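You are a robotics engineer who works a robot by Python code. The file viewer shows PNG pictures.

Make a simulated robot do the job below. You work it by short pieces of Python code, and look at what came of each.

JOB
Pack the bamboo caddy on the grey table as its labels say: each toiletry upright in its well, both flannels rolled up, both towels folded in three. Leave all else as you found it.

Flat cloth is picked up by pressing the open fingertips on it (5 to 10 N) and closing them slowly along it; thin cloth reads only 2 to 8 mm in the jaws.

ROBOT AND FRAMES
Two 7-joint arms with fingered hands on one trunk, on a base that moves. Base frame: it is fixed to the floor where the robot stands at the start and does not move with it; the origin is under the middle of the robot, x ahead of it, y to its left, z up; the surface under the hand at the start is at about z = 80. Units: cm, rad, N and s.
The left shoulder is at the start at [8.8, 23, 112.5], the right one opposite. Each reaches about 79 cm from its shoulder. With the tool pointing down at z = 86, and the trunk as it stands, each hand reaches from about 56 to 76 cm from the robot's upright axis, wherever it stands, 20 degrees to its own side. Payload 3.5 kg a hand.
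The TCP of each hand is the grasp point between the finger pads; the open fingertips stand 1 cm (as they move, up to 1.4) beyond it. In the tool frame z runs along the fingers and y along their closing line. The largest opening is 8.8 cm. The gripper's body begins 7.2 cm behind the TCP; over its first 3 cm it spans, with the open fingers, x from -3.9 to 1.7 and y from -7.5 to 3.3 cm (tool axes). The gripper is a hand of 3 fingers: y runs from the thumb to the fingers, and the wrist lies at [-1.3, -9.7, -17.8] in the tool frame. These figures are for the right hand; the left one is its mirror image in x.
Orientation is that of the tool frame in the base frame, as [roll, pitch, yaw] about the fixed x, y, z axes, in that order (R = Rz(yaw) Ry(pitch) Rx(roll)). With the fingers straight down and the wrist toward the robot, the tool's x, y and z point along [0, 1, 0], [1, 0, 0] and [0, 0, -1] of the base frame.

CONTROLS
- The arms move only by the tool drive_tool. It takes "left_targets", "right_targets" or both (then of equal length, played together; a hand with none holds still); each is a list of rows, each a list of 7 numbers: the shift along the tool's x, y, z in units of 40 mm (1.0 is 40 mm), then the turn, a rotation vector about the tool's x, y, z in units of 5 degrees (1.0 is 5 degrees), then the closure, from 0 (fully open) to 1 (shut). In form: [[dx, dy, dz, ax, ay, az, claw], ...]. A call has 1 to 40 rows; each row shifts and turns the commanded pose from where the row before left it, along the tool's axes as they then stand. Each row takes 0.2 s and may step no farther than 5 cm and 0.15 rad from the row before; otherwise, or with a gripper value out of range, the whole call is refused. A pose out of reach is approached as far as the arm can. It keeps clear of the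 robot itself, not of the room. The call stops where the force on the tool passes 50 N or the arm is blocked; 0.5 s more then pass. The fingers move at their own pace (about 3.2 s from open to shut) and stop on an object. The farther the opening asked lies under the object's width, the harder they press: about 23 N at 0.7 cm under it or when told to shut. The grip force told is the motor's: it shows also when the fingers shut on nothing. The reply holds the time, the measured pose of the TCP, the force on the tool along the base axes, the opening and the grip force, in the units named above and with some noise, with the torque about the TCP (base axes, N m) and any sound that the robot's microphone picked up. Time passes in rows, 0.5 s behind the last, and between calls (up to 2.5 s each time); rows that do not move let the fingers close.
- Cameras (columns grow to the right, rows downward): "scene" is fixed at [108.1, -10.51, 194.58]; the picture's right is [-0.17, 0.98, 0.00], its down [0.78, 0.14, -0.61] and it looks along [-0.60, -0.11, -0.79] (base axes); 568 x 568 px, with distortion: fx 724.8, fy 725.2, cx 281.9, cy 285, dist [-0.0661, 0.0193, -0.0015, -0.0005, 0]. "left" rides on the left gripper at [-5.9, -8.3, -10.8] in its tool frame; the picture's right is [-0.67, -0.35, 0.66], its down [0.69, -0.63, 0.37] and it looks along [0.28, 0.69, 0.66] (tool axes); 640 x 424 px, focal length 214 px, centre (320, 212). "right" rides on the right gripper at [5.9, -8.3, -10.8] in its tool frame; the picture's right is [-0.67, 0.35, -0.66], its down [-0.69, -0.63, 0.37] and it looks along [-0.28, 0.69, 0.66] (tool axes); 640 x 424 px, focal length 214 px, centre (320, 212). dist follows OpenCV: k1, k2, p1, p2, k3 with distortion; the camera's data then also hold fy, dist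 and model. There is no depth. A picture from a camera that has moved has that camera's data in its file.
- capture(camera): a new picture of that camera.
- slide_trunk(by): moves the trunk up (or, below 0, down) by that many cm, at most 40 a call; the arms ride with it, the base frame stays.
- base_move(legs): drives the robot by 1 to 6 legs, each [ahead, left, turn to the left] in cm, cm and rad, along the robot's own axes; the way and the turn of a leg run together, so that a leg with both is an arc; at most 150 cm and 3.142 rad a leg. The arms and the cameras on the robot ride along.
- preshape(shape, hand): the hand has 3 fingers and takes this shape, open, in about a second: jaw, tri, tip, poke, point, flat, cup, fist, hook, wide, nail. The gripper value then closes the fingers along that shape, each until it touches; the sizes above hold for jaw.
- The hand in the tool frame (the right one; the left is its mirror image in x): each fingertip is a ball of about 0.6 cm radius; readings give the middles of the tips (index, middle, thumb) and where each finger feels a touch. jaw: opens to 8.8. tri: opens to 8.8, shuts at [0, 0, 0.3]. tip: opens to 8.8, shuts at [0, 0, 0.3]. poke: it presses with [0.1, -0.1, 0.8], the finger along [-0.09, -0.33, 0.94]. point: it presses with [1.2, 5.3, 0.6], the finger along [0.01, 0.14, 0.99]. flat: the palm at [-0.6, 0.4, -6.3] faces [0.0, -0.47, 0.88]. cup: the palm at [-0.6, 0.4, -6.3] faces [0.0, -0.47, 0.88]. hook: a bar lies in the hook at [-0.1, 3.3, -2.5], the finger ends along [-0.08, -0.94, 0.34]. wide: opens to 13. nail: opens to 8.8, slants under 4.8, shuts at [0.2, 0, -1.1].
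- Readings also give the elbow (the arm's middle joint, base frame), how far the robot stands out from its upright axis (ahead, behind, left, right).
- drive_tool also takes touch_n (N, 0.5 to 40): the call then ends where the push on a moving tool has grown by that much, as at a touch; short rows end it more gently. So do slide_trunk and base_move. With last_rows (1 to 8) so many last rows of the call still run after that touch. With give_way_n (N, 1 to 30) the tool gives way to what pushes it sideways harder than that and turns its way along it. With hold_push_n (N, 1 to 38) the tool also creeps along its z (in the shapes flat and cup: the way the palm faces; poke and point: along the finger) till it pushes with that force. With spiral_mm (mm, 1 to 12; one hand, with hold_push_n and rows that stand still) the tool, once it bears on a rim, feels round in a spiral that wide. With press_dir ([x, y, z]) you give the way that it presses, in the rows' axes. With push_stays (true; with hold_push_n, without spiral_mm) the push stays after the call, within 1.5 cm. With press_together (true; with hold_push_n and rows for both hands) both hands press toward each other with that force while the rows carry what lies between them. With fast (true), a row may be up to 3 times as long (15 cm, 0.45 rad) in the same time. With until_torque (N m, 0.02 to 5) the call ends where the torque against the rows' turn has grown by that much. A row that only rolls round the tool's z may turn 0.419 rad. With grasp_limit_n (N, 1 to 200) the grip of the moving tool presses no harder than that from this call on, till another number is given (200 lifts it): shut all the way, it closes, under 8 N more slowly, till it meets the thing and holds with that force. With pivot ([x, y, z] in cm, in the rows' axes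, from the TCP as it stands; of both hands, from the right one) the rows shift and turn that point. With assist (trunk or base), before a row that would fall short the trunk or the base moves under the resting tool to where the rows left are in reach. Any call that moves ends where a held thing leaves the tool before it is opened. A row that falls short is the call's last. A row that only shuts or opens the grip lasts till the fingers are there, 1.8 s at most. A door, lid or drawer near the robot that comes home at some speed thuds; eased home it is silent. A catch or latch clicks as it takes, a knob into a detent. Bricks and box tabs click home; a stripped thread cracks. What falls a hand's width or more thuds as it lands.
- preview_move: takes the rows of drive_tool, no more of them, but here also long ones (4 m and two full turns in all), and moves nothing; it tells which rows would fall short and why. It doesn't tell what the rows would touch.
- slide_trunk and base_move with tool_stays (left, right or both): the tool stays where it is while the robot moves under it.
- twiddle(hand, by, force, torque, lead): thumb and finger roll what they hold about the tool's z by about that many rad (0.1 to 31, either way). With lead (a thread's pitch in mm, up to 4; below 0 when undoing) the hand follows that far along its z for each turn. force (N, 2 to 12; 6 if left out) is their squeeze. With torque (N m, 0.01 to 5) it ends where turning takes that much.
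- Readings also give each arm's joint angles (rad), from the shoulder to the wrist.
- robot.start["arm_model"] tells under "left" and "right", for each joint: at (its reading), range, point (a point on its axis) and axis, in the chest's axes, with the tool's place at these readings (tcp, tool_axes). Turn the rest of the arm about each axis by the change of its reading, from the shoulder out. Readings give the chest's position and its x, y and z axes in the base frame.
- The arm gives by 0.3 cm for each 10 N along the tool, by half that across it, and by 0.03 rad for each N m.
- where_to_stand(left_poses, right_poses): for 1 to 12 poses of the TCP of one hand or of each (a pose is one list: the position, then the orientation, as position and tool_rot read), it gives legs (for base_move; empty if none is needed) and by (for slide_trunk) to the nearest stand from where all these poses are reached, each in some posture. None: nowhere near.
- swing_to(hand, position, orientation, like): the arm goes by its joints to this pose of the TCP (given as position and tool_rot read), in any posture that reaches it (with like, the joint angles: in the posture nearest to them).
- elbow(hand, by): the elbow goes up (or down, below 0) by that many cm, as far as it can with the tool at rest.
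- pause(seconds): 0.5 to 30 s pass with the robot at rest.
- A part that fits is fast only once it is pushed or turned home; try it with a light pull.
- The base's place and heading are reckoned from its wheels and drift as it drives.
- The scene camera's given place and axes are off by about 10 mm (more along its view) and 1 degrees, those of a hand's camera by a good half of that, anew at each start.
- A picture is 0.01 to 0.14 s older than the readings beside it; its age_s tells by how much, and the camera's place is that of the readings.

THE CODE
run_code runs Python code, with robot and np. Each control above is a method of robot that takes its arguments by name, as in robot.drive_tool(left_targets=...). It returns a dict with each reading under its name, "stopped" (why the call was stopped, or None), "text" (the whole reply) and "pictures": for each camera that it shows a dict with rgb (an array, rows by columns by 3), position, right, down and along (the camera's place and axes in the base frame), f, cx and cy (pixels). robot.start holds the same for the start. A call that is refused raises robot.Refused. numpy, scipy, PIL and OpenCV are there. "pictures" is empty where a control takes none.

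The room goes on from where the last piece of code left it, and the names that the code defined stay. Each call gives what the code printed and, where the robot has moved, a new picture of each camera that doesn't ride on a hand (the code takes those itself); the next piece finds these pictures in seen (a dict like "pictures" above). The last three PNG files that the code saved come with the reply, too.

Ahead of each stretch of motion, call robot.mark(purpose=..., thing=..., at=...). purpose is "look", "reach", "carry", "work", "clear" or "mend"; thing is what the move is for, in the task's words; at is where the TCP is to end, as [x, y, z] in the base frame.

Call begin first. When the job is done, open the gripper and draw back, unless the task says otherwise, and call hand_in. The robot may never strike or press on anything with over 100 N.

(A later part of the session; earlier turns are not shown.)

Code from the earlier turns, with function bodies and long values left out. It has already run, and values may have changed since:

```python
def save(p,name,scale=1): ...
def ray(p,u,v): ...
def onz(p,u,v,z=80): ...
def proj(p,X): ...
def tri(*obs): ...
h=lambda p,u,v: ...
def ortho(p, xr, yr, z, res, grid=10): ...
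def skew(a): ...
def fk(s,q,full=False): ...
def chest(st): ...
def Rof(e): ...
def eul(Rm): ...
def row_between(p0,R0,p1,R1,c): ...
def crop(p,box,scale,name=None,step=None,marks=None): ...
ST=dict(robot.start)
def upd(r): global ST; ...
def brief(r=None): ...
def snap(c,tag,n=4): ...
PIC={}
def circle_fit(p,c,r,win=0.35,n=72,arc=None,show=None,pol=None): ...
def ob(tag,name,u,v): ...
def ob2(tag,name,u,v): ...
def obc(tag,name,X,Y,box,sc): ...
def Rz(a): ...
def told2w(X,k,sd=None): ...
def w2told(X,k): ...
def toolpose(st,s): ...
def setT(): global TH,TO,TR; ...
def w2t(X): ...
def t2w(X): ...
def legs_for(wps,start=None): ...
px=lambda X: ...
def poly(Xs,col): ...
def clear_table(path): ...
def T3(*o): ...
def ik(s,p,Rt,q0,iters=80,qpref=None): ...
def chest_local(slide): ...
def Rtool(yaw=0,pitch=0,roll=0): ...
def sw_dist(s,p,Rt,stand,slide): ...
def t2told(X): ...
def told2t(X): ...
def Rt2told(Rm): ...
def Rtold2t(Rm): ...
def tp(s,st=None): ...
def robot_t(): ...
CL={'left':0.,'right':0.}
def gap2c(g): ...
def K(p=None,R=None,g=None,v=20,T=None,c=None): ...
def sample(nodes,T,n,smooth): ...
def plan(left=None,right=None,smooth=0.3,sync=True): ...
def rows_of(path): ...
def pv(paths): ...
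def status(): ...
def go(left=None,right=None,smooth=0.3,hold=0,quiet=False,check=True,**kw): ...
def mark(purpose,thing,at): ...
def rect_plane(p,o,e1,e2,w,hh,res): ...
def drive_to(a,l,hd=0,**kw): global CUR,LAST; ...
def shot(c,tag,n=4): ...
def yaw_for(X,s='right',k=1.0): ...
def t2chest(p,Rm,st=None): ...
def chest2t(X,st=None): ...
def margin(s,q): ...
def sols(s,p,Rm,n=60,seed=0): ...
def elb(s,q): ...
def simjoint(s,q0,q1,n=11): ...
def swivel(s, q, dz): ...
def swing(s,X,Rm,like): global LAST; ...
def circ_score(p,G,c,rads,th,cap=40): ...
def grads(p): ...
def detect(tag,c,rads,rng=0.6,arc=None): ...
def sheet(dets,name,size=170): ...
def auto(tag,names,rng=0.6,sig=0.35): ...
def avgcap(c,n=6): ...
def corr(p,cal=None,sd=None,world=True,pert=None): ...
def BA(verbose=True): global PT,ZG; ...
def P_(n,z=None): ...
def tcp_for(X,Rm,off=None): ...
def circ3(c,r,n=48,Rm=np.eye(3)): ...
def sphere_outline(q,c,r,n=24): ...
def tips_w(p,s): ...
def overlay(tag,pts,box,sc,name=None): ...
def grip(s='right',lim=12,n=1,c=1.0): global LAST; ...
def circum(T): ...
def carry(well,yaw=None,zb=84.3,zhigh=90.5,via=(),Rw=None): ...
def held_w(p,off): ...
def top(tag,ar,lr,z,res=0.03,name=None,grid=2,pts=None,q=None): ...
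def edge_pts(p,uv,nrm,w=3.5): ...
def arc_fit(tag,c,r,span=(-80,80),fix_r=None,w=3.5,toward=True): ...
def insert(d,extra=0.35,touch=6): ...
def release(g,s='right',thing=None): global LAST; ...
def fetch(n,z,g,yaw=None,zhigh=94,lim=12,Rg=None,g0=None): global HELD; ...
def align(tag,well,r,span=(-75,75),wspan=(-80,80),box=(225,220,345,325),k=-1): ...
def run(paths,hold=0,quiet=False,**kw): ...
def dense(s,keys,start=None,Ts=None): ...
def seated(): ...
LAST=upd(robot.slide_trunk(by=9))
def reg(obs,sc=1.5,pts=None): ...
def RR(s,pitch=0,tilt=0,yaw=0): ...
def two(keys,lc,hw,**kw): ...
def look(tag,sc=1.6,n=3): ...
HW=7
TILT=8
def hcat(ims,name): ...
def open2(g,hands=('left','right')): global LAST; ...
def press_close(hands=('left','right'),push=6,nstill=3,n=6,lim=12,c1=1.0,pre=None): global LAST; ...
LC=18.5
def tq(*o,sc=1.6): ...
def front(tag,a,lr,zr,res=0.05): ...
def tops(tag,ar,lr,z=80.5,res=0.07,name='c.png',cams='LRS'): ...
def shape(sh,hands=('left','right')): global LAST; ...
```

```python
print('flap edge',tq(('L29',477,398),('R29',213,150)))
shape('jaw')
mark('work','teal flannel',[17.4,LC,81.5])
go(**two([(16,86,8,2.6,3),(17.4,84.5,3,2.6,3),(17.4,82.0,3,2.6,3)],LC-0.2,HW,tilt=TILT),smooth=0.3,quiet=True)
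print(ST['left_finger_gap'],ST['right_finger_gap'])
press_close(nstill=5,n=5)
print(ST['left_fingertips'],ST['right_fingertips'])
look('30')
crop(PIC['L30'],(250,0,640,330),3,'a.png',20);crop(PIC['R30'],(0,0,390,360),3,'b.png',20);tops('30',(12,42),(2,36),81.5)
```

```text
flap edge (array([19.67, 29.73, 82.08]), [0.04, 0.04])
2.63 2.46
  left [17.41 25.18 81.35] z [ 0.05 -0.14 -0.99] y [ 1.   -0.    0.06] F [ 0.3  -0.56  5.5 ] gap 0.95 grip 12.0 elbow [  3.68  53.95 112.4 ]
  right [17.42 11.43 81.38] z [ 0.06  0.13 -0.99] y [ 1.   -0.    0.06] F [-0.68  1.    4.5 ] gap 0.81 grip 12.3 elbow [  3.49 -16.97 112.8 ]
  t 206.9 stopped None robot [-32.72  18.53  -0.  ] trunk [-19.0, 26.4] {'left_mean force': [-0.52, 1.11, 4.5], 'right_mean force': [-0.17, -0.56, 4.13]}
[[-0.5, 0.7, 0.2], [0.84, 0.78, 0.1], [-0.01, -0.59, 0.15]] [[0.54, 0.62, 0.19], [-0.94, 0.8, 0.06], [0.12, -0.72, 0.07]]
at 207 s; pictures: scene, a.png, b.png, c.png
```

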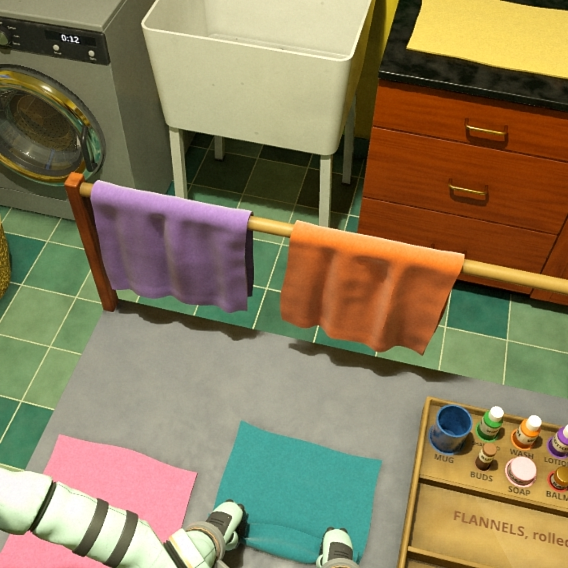

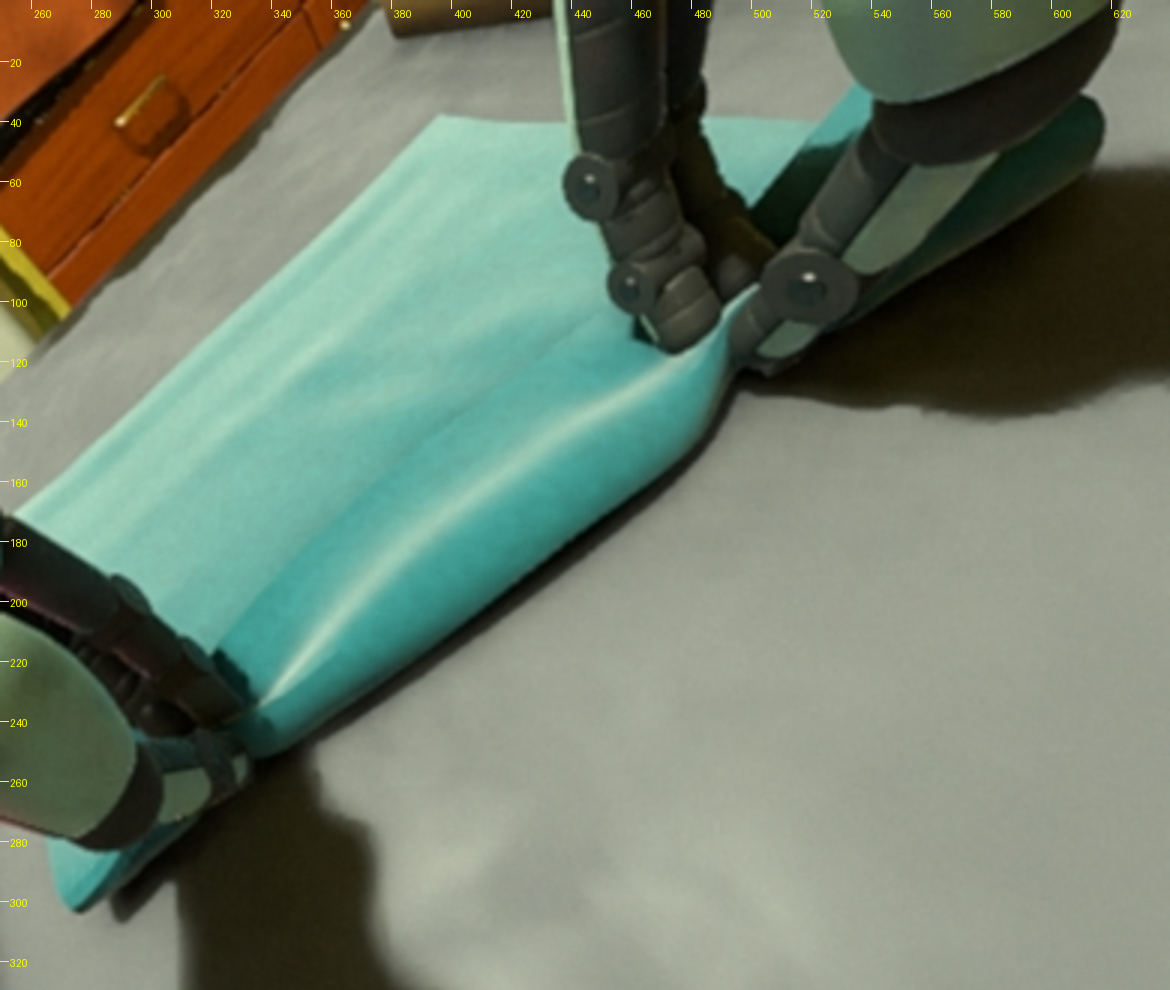

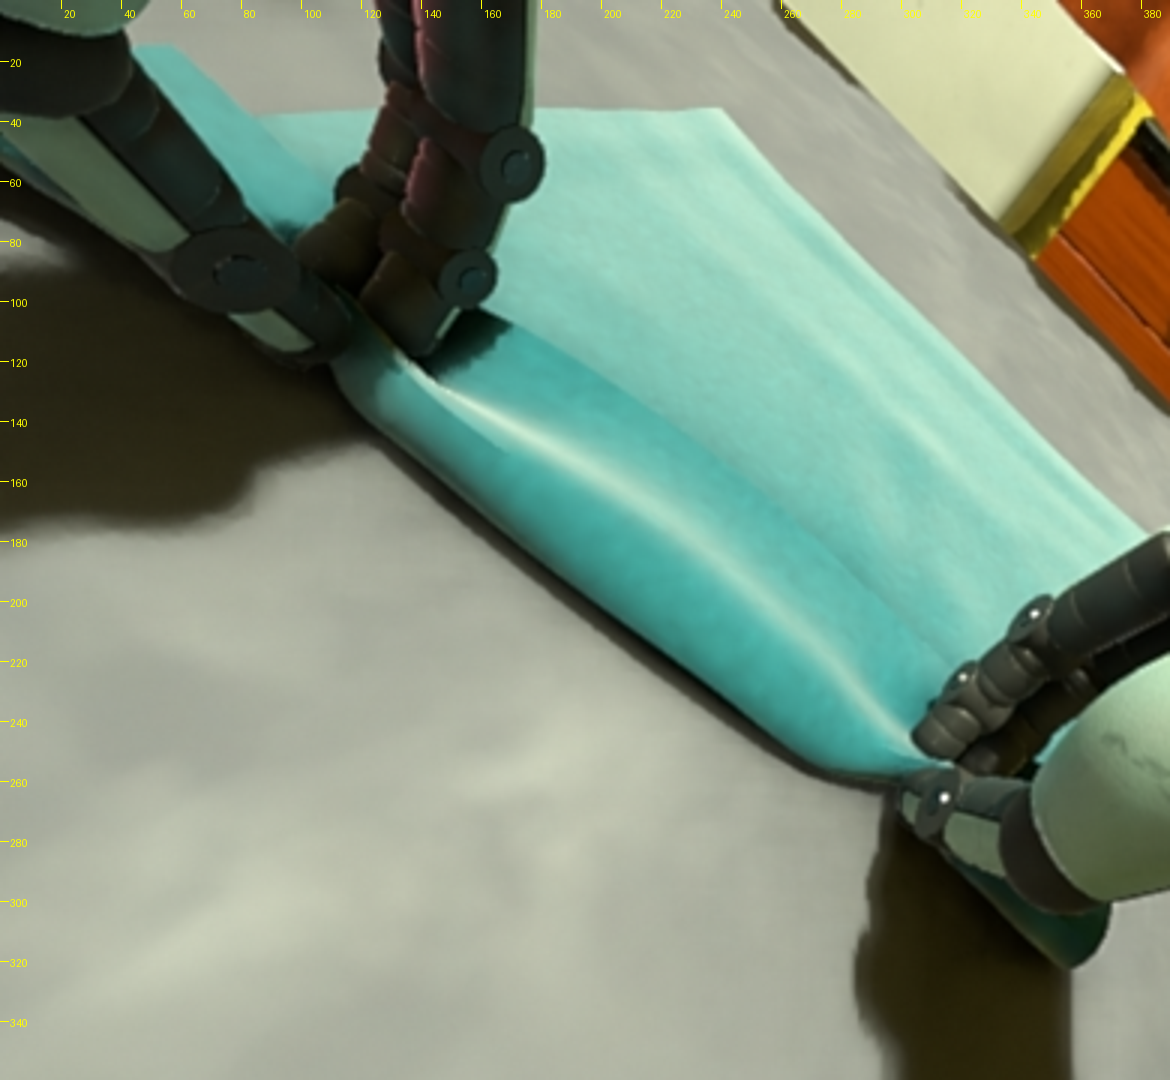

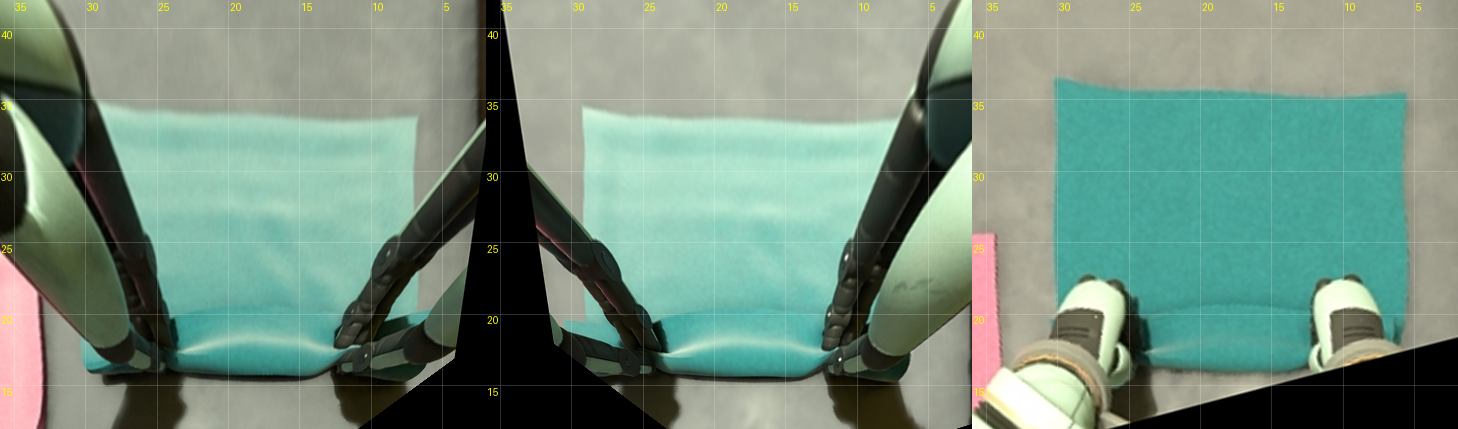

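```python
LC=18.3
mark('work','teal flannel',[24.5,LC,82.4])
go(**two([(17.9,83.6,-8,0,5),(19.6,85.2,-22,0,5),(21.6,84.6,-34,0,5)],LC,HW,tilt=TILT),smooth=0.2,hold=1)
look('31')
crop(PIC['L31'],(250,0,640,330),3,'a.png',20);crop(PIC['R31'],(0,0,390,360),3,'b.png',20);tops('31',(12,42),(2,36),81.5)
```

```text
left [21.6  25.35 84.44] z [-0.55 -0.14 -0.82] y [ 0.83  0.   -0.56] F [ 1.13 -0.11  0.2 ] gap 0.7 grip 11.7 elbow [  5.02  49.61 114.1 ]
  right [21.64 11.31 84.38] z [-0.55  0.14 -0.82] y [ 0.83  0.   -0.56] F [-1.4   1.08  2.3 ] gap 0.45 grip 12.4 elbow [  4.89 -12.68 114.3 ]
  t 209.8 stopped None robot [-32.72  18.53  -0.  ] trunk [-19.0, 26.4] {}
at 210 s; pictures: scene, a.png, b.png, c.png
```

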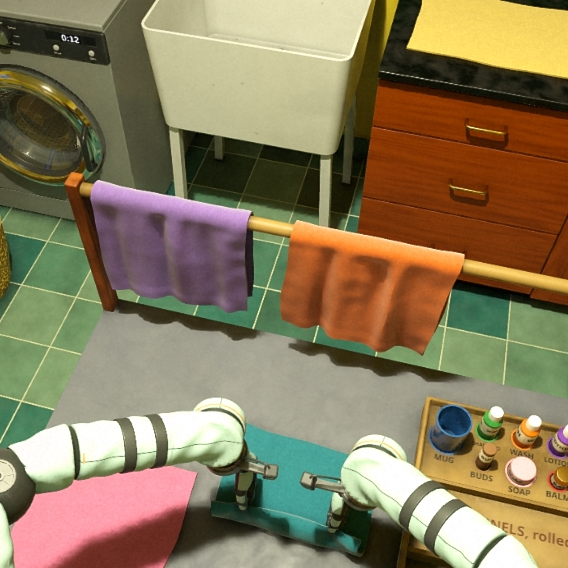

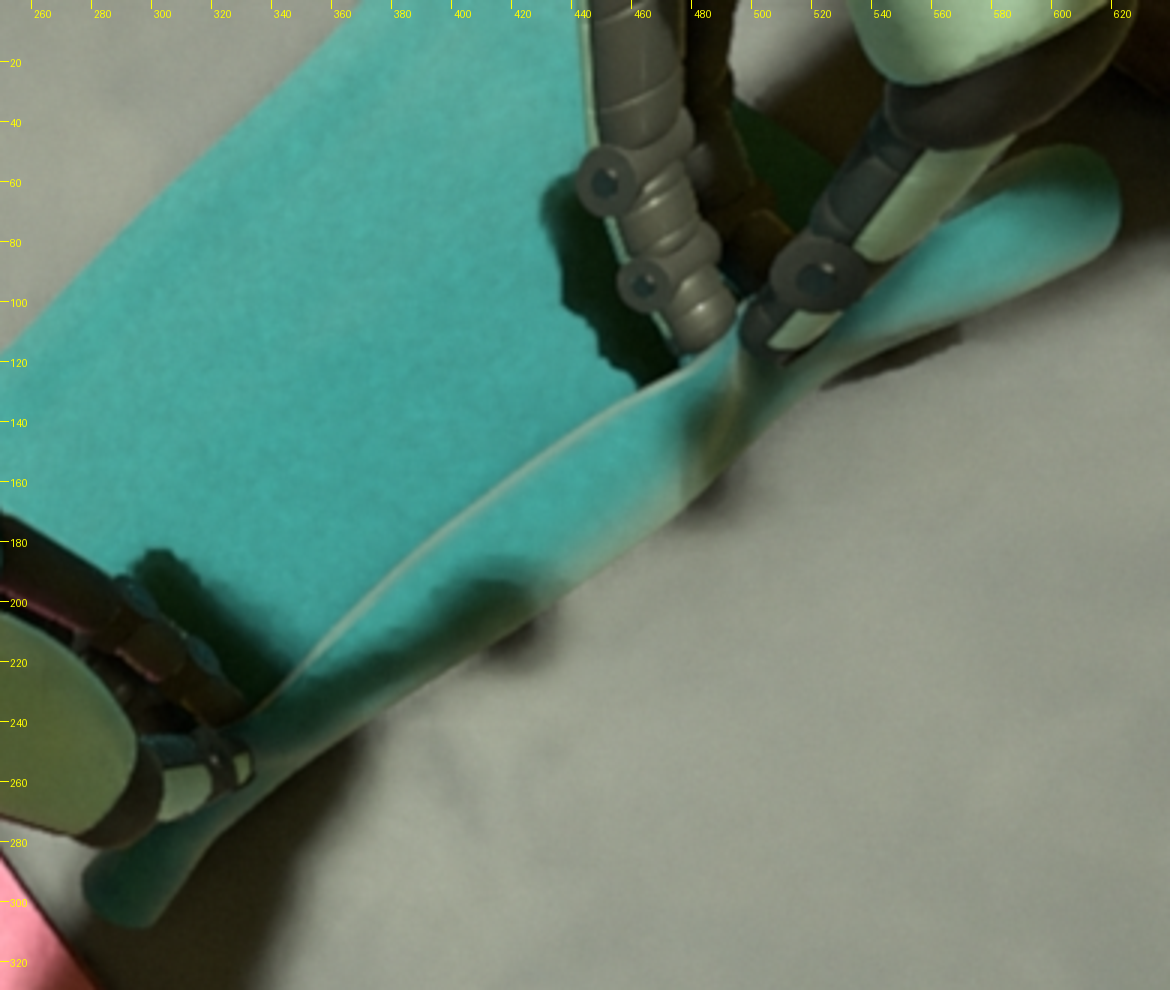

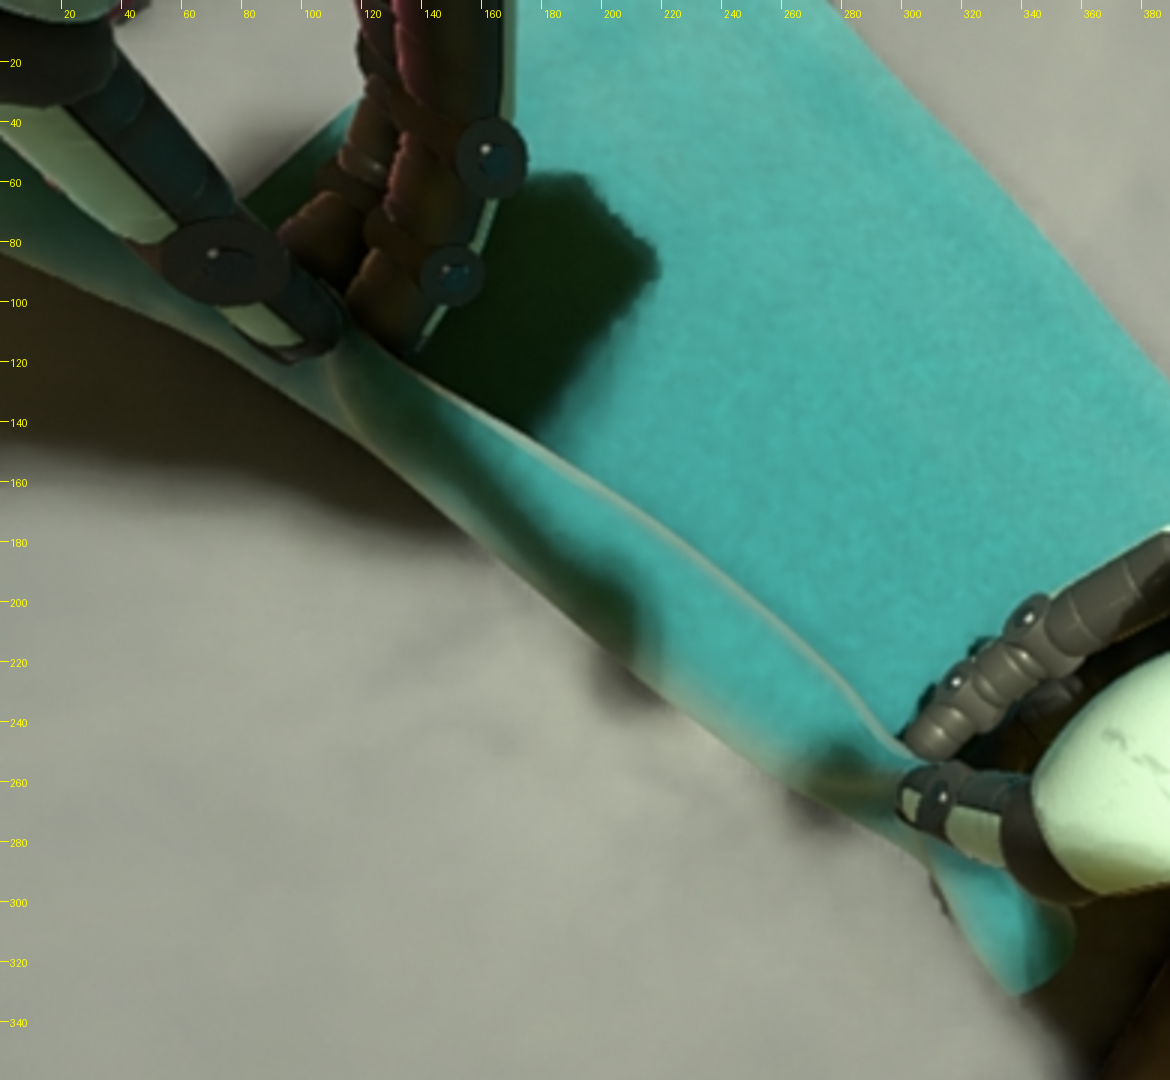

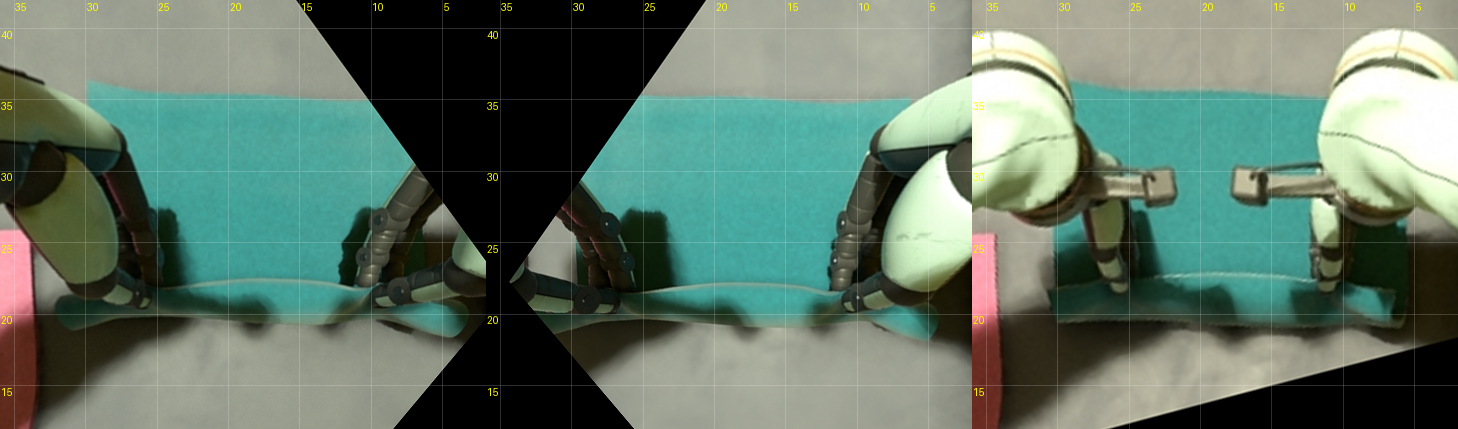

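```python
go(**two([(23.2,83.5,-39,0,4),(25.0,82.5,-42,0,4)],LC,HW,tilt=TILT),smooth=0.2,hold=1)
look('32')
crop(PIC['L32'],(250,0,640,330),3,'a.png',20);crop(PIC['R32'],(0,0,390,360),3,'b.png',20);tops('32',(12,42),(2,36),81.5)
```

```text
left [24.95 25.3  82.51] z [-0.66 -0.14 -0.74] y [ 0.74 -0.01 -0.67] F [ 2.35 -1.33  0.2 ] gap 0.7 grip 11.7 elbow [  5.99  44.5  110.1 ]
  right [25.   11.28 82.49] z [-0.66  0.14 -0.73] y [ 0.74 -0.   -0.67] F [-1.18  0.41  3.  ] gap 0.45 grip 12.3 elbow [  5.83  -7.45 110.3 ]
  t 211.4 stopped None robot [-32.72  18.53  -0.  ] trunk [-19.0, 26.4] {}
at 211 s; pictures: scene, a.png, b.png, c.png
```

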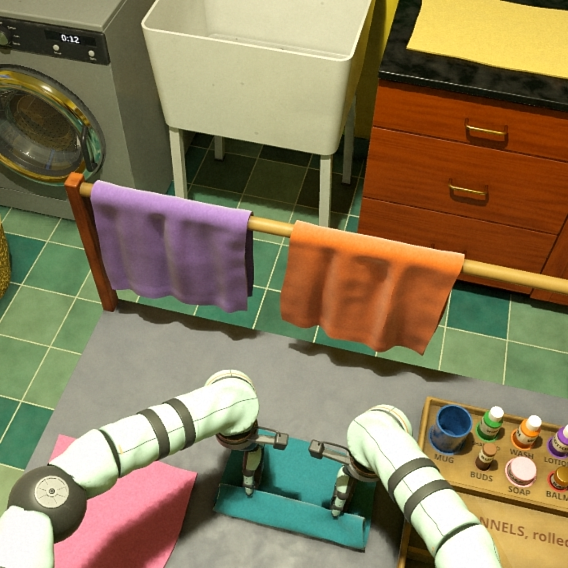

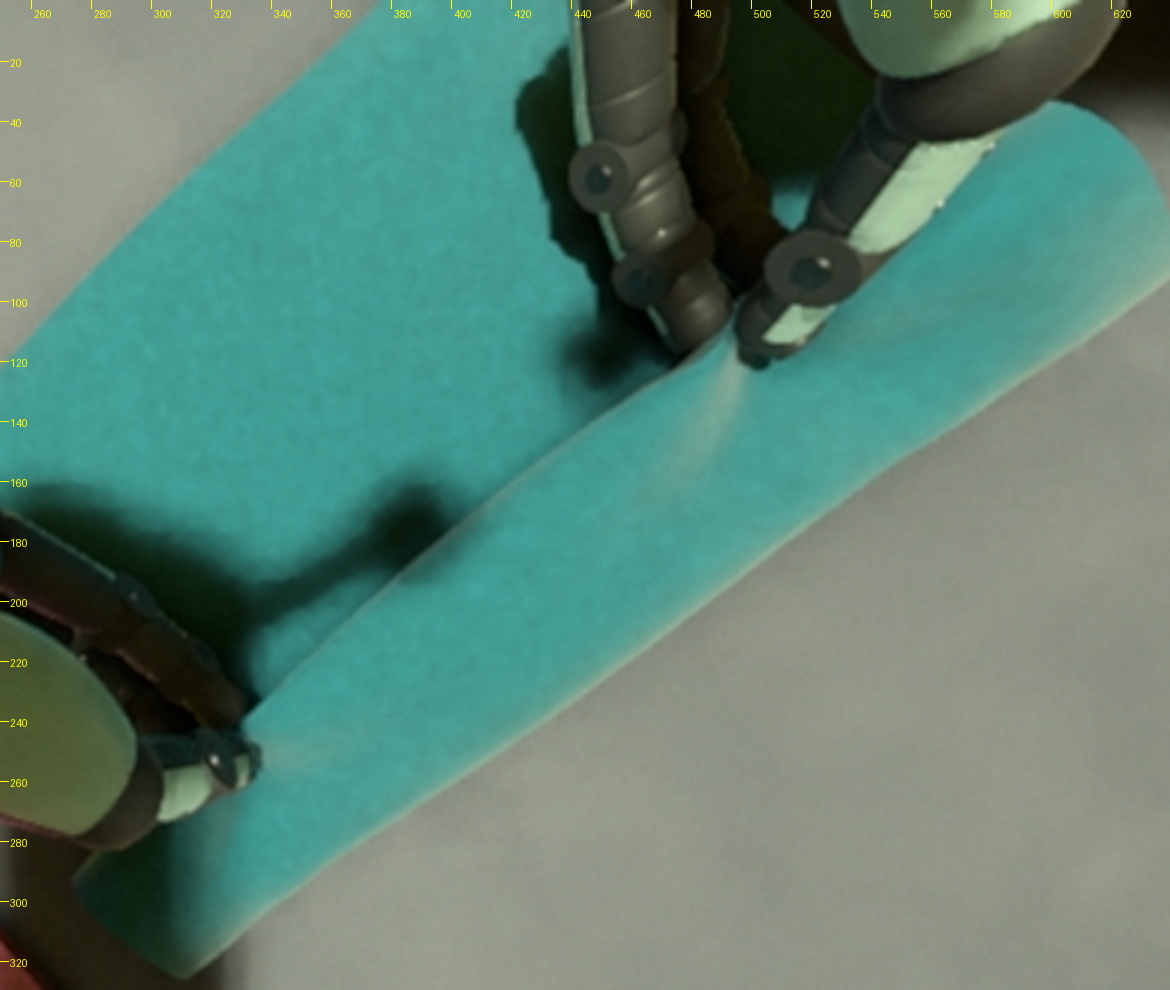

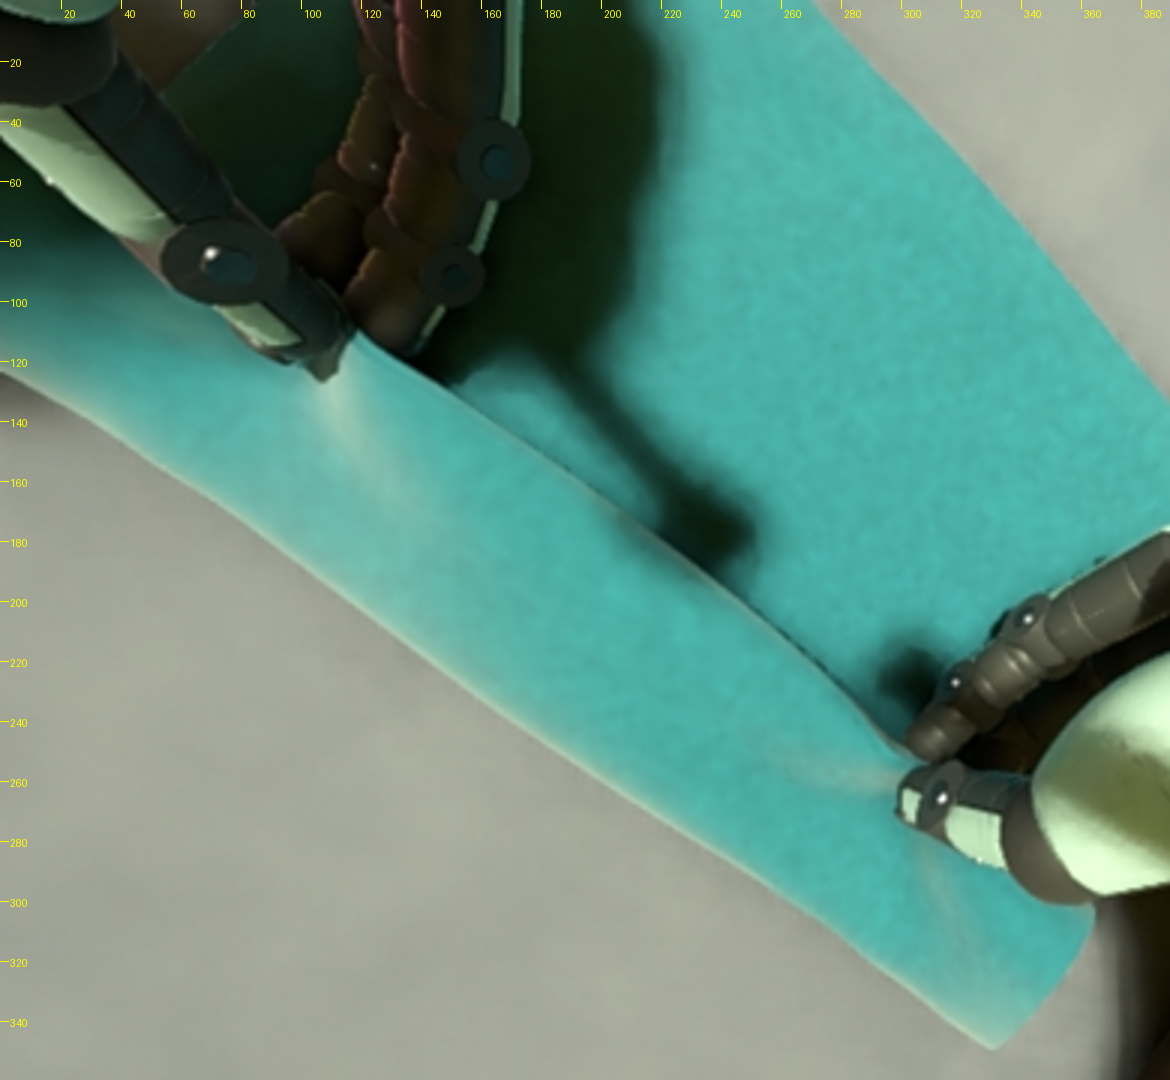

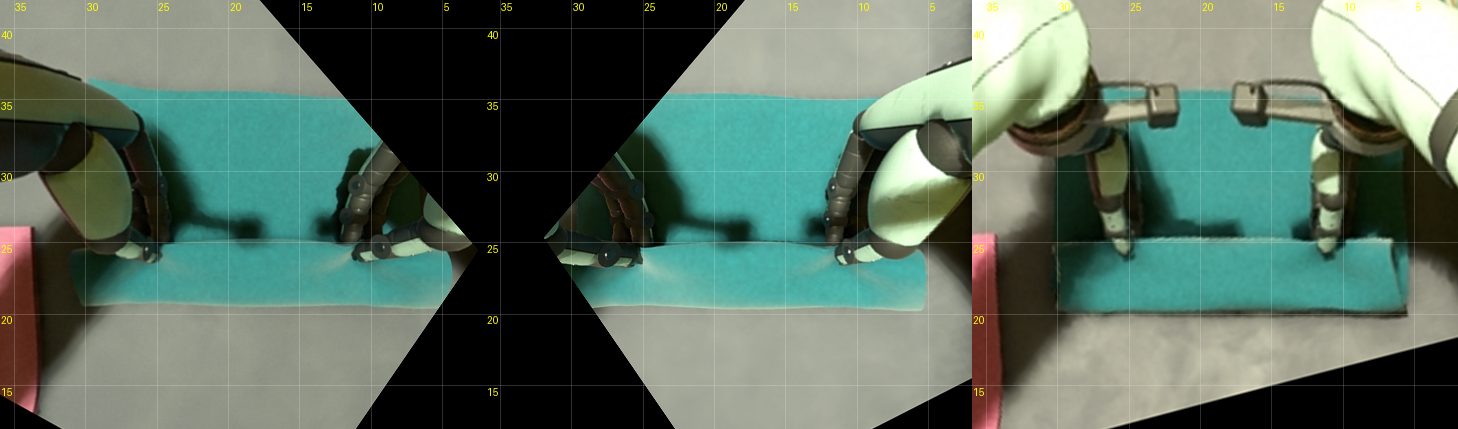

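```python
def let_go_back(P,ah,g=2.8):
    go(**two([(P+.1,82.7,-42,2.0,0.4),(P+0.6,84.4,-36,2.0,6),(ah,84.6,3,g,10)],LC,HW,tilt=TILT),smooth=0.3,hold=1)
mark('clear','teal flannel',[21,LC,84.6])
let_go_back(25.0,21.0)
look('33')
crop(PIC['L33'],(250,0,640,330),3,'a.png',20);crop(PIC['R33'],(0,0,390,360),3,'b.png',20);tops('33',(12,42),(2,36),81.5)
```

```text
left [21.01 25.22 84.56] z [ 0.05 -0.13 -0.99] y [1.   0.01 0.05] F [ 0.56 -2.74 -1.3 ] gap 2.8 grip 0.0 elbow [  3.8   52.65 116.6 ]
  right [20.97 11.25 84.57] z [ 0.05  0.13 -0.99] y [ 1.   -0.    0.05] F [-0.94  1.36  1.8 ] gap 2.74 grip 0.0 elbow [  3.53 -16.05 116.8 ]
  t 214.9 stopped None robot [-32.72  18.52  -0.  ] trunk [-19.0, 26.4] {}
at 215 s; pictures: scene, a.png, b.png, c.png
```

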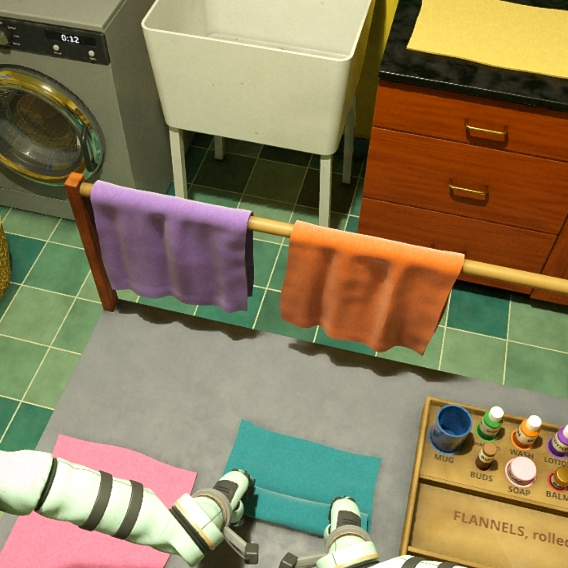

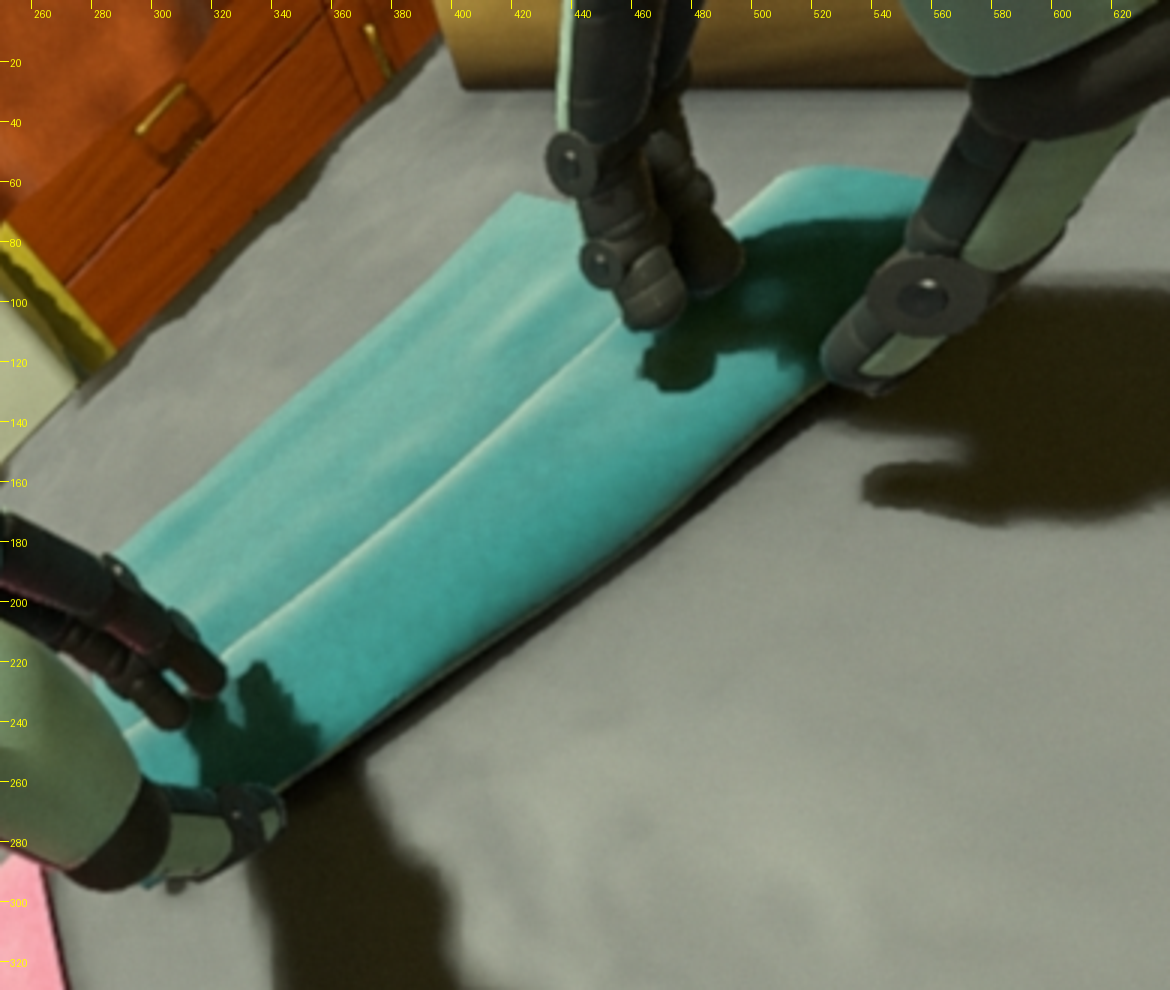

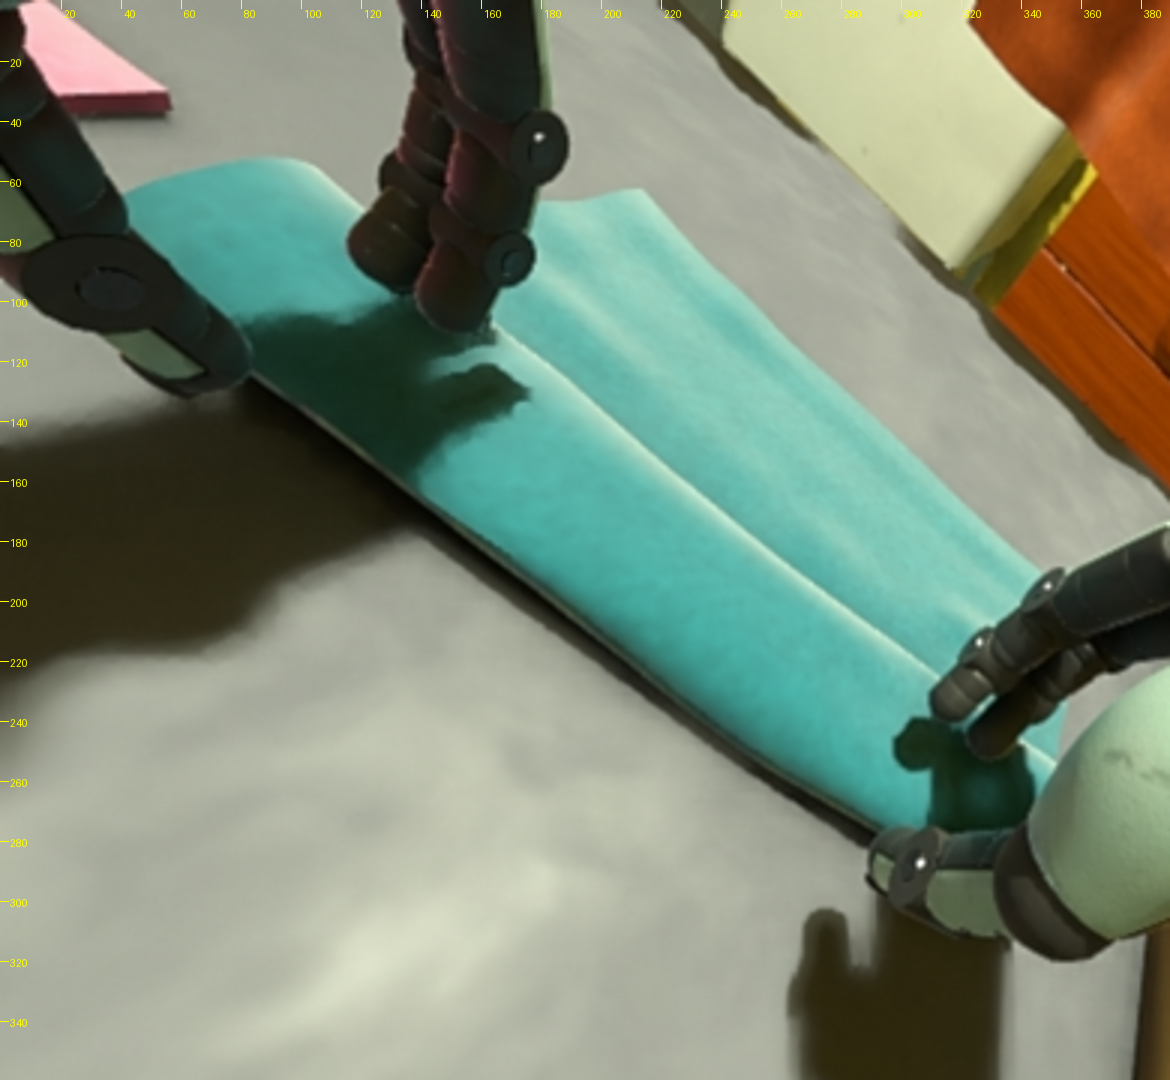

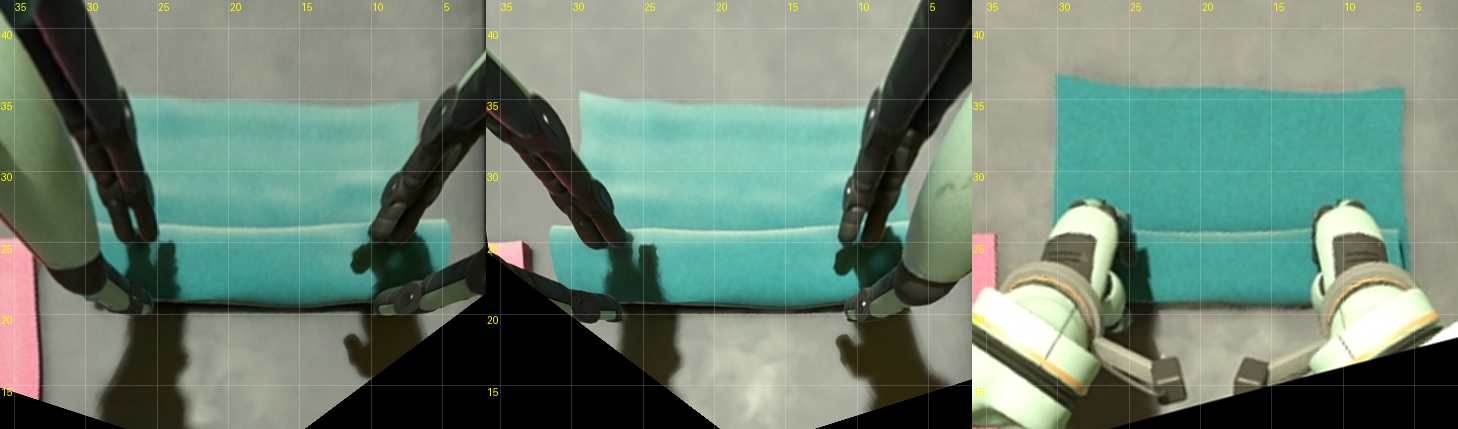

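```python
def pinch_at(a,g=2.6,z=82.2,pitch=3,**kw):
    go(**two([(a,z+1.2,pitch,g,6),(a,z,pitch,g,4)],LC,HW,tilt=TILT),smooth=0.2,quiet=True);press_close(nstill=kw.pop('nstill',5),n=kw.pop('n',5),**kw)
def flip(a0,P,ztop,zend,pend=-42):
    ks=[]
    for f in(0.2,0.4,0.6,0.8,1.0):
        th=np.pi*f;ks.append(((a0+P)/2-(P-a0)/2*np.cos(th),81.4+(zend-81.4)*f+(ztop-(81.4+zend)/2)*np.sin(th),pend*min(1,f*1.25),0,5))
    go(**two(ks,LC,HW,tilt=TILT),smooth=0.25,hold=1)
def look3(tag,ar=(12,42),lr=(2,36),z=81.5):
    look(tag);crop(PIC['L'+tag],(250,0,640,340),2.6,'a.png',20);crop(PIC['R'+tag],(0,0,390,360),2.6,'b.png',20);tops(tag,ar,lr,z)
mark('work','teal flannel',[29.3,LC,83])
pinch_at(21.4)
flip(21.4,29.3,85.8,83.0)
look3('34')
```

```text
left [21.49 25.12 81.61] z [ 0.06 -0.14 -0.99] y [ 1.   -0.    0.06] F [ 2.34 -1.23  6.4 ] gap 1.04 grip 12.0 elbow [  4.16  52.31 114.1 ]
  right [21.45 11.46 81.67] z [ 0.06  0.14 -0.99] y [ 1.   -0.    0.06] F [-0.02  0.71  5.5 ] gap 0.73 grip 11.8 elbow [  3.94 -15.48 114.5 ]
  t 221.2 stopped None robot [-32.71  18.53  -0.  ] trunk [-19.0, 26.4] {'left_mean force': [-1.74, 1.27, 4.65], 'right_mean force': [0.24, -0.64, 4.27]}
left hand would fall short: row 11, 12 (row 11: the arm is stretched; short by 0.4 cm and 0.017 rad; the last pose is in reach with the trunk moved by -10.0 cm; with assist the robot looks for a place from which the rows are in reach)
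right hand would fall short: row 11, 12 (row 11: the arm is stretched; short by 0.4 cm and 0.017 rad; the last pose is in reach with the trunk moved by -10.0 cm; with assist the robot looks for a place from which the rows are in reach)
left fingertips at the last pose, as now bent (base frame): [[57.0, -14.3, 82.3], [56.6, -15.6, 81.9], [57.6, -14.8, 83.1]]
right fingertips at the last pose, as now bent (base frame): [[59.0, -1.6, 82.0], [59.2, -0.1, 81.9], [60.0, -1.2, 83.1]]
Traceback (most recent call last):
  File "code68", line 13, in <module>
    flip(21.4,29.3,85.8,83.0)
    ~~~~^^^^^^^^^^^^^^^^^^^^^
  File "code68", line 8, in flip
    go(**two(ks,LC,HW,tilt=TILT),smooth=0.25,hold=1)
    ~~^^^^^^^^^^^^^^^^^^^^^^^^^^^^^^^^^^^^^^^^^^^^^^
  File "code18", line 60, in go
    if 'fall short' in t and 'no row' not in t: print(t);raise RuntimeError('would fall short')
                                                         ^^^^^^^^^^^^^^^^^^^^^^^^^^^^^^^^^^^^^^
RuntimeError: would fall short
at 221 s; pictures: scene
```

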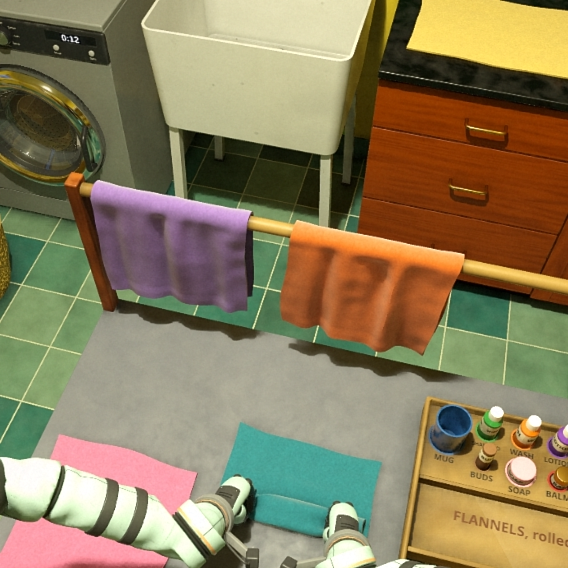

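```python
drive_to(-25.6,18.3,tool_stays='both')
flip(21.4,29.3,85.8,83.0)
look3('34')
```

```text
[[7.11, -0.21, 0.0044]]
  left [21.47 24.99 81.66] z [ 0.06 -0.14 -0.99] y [ 1.   -0.    0.06] F [-0.2  -0.64  6.5 ] gap 0.39 grip 12.1 elbow [ 10.9   53.24 113.8 ]
  right [21.4  11.36 81.62] z [ 0.06  0.14 -0.99] y [ 1.   -0.    0.06] F [0.23 1.66 7.2 ] gap 0.7 grip 12.1 elbow [ 10.75 -16.76 114.11]
  t 223.5 stopped None robot [-25.71  18.26  -0.  ] trunk [-19.1, 26.4] {}
  left [22.66 25.26 84.12] z [-0.21 -0.14 -0.97] y [ 0.98 -0.   -0.21] F [-0.76  0.28  0.  ] gap 0.0 grip 3.6 elbow [ 10.39  53.26 117.7 ]
  right [22.66 11.31 84.07] z [-0.21  0.14 -0.97] y [ 0.98 -0.   -0.22] F [-1.47  2.08  0.9 ] gap 0.53 grip 11.5 elbow [ 10.37 -16.32 118.  ]
  t 224.6 stopped stopped in row 4 (left hand): the held thing left the tool; the commanded pose is now the measured one robot [-25.73  18.26  -0.  ] trunk [-19.1, 26.4] {}
at 226 s; pictures: scene, a.png, b.png, c.png
```

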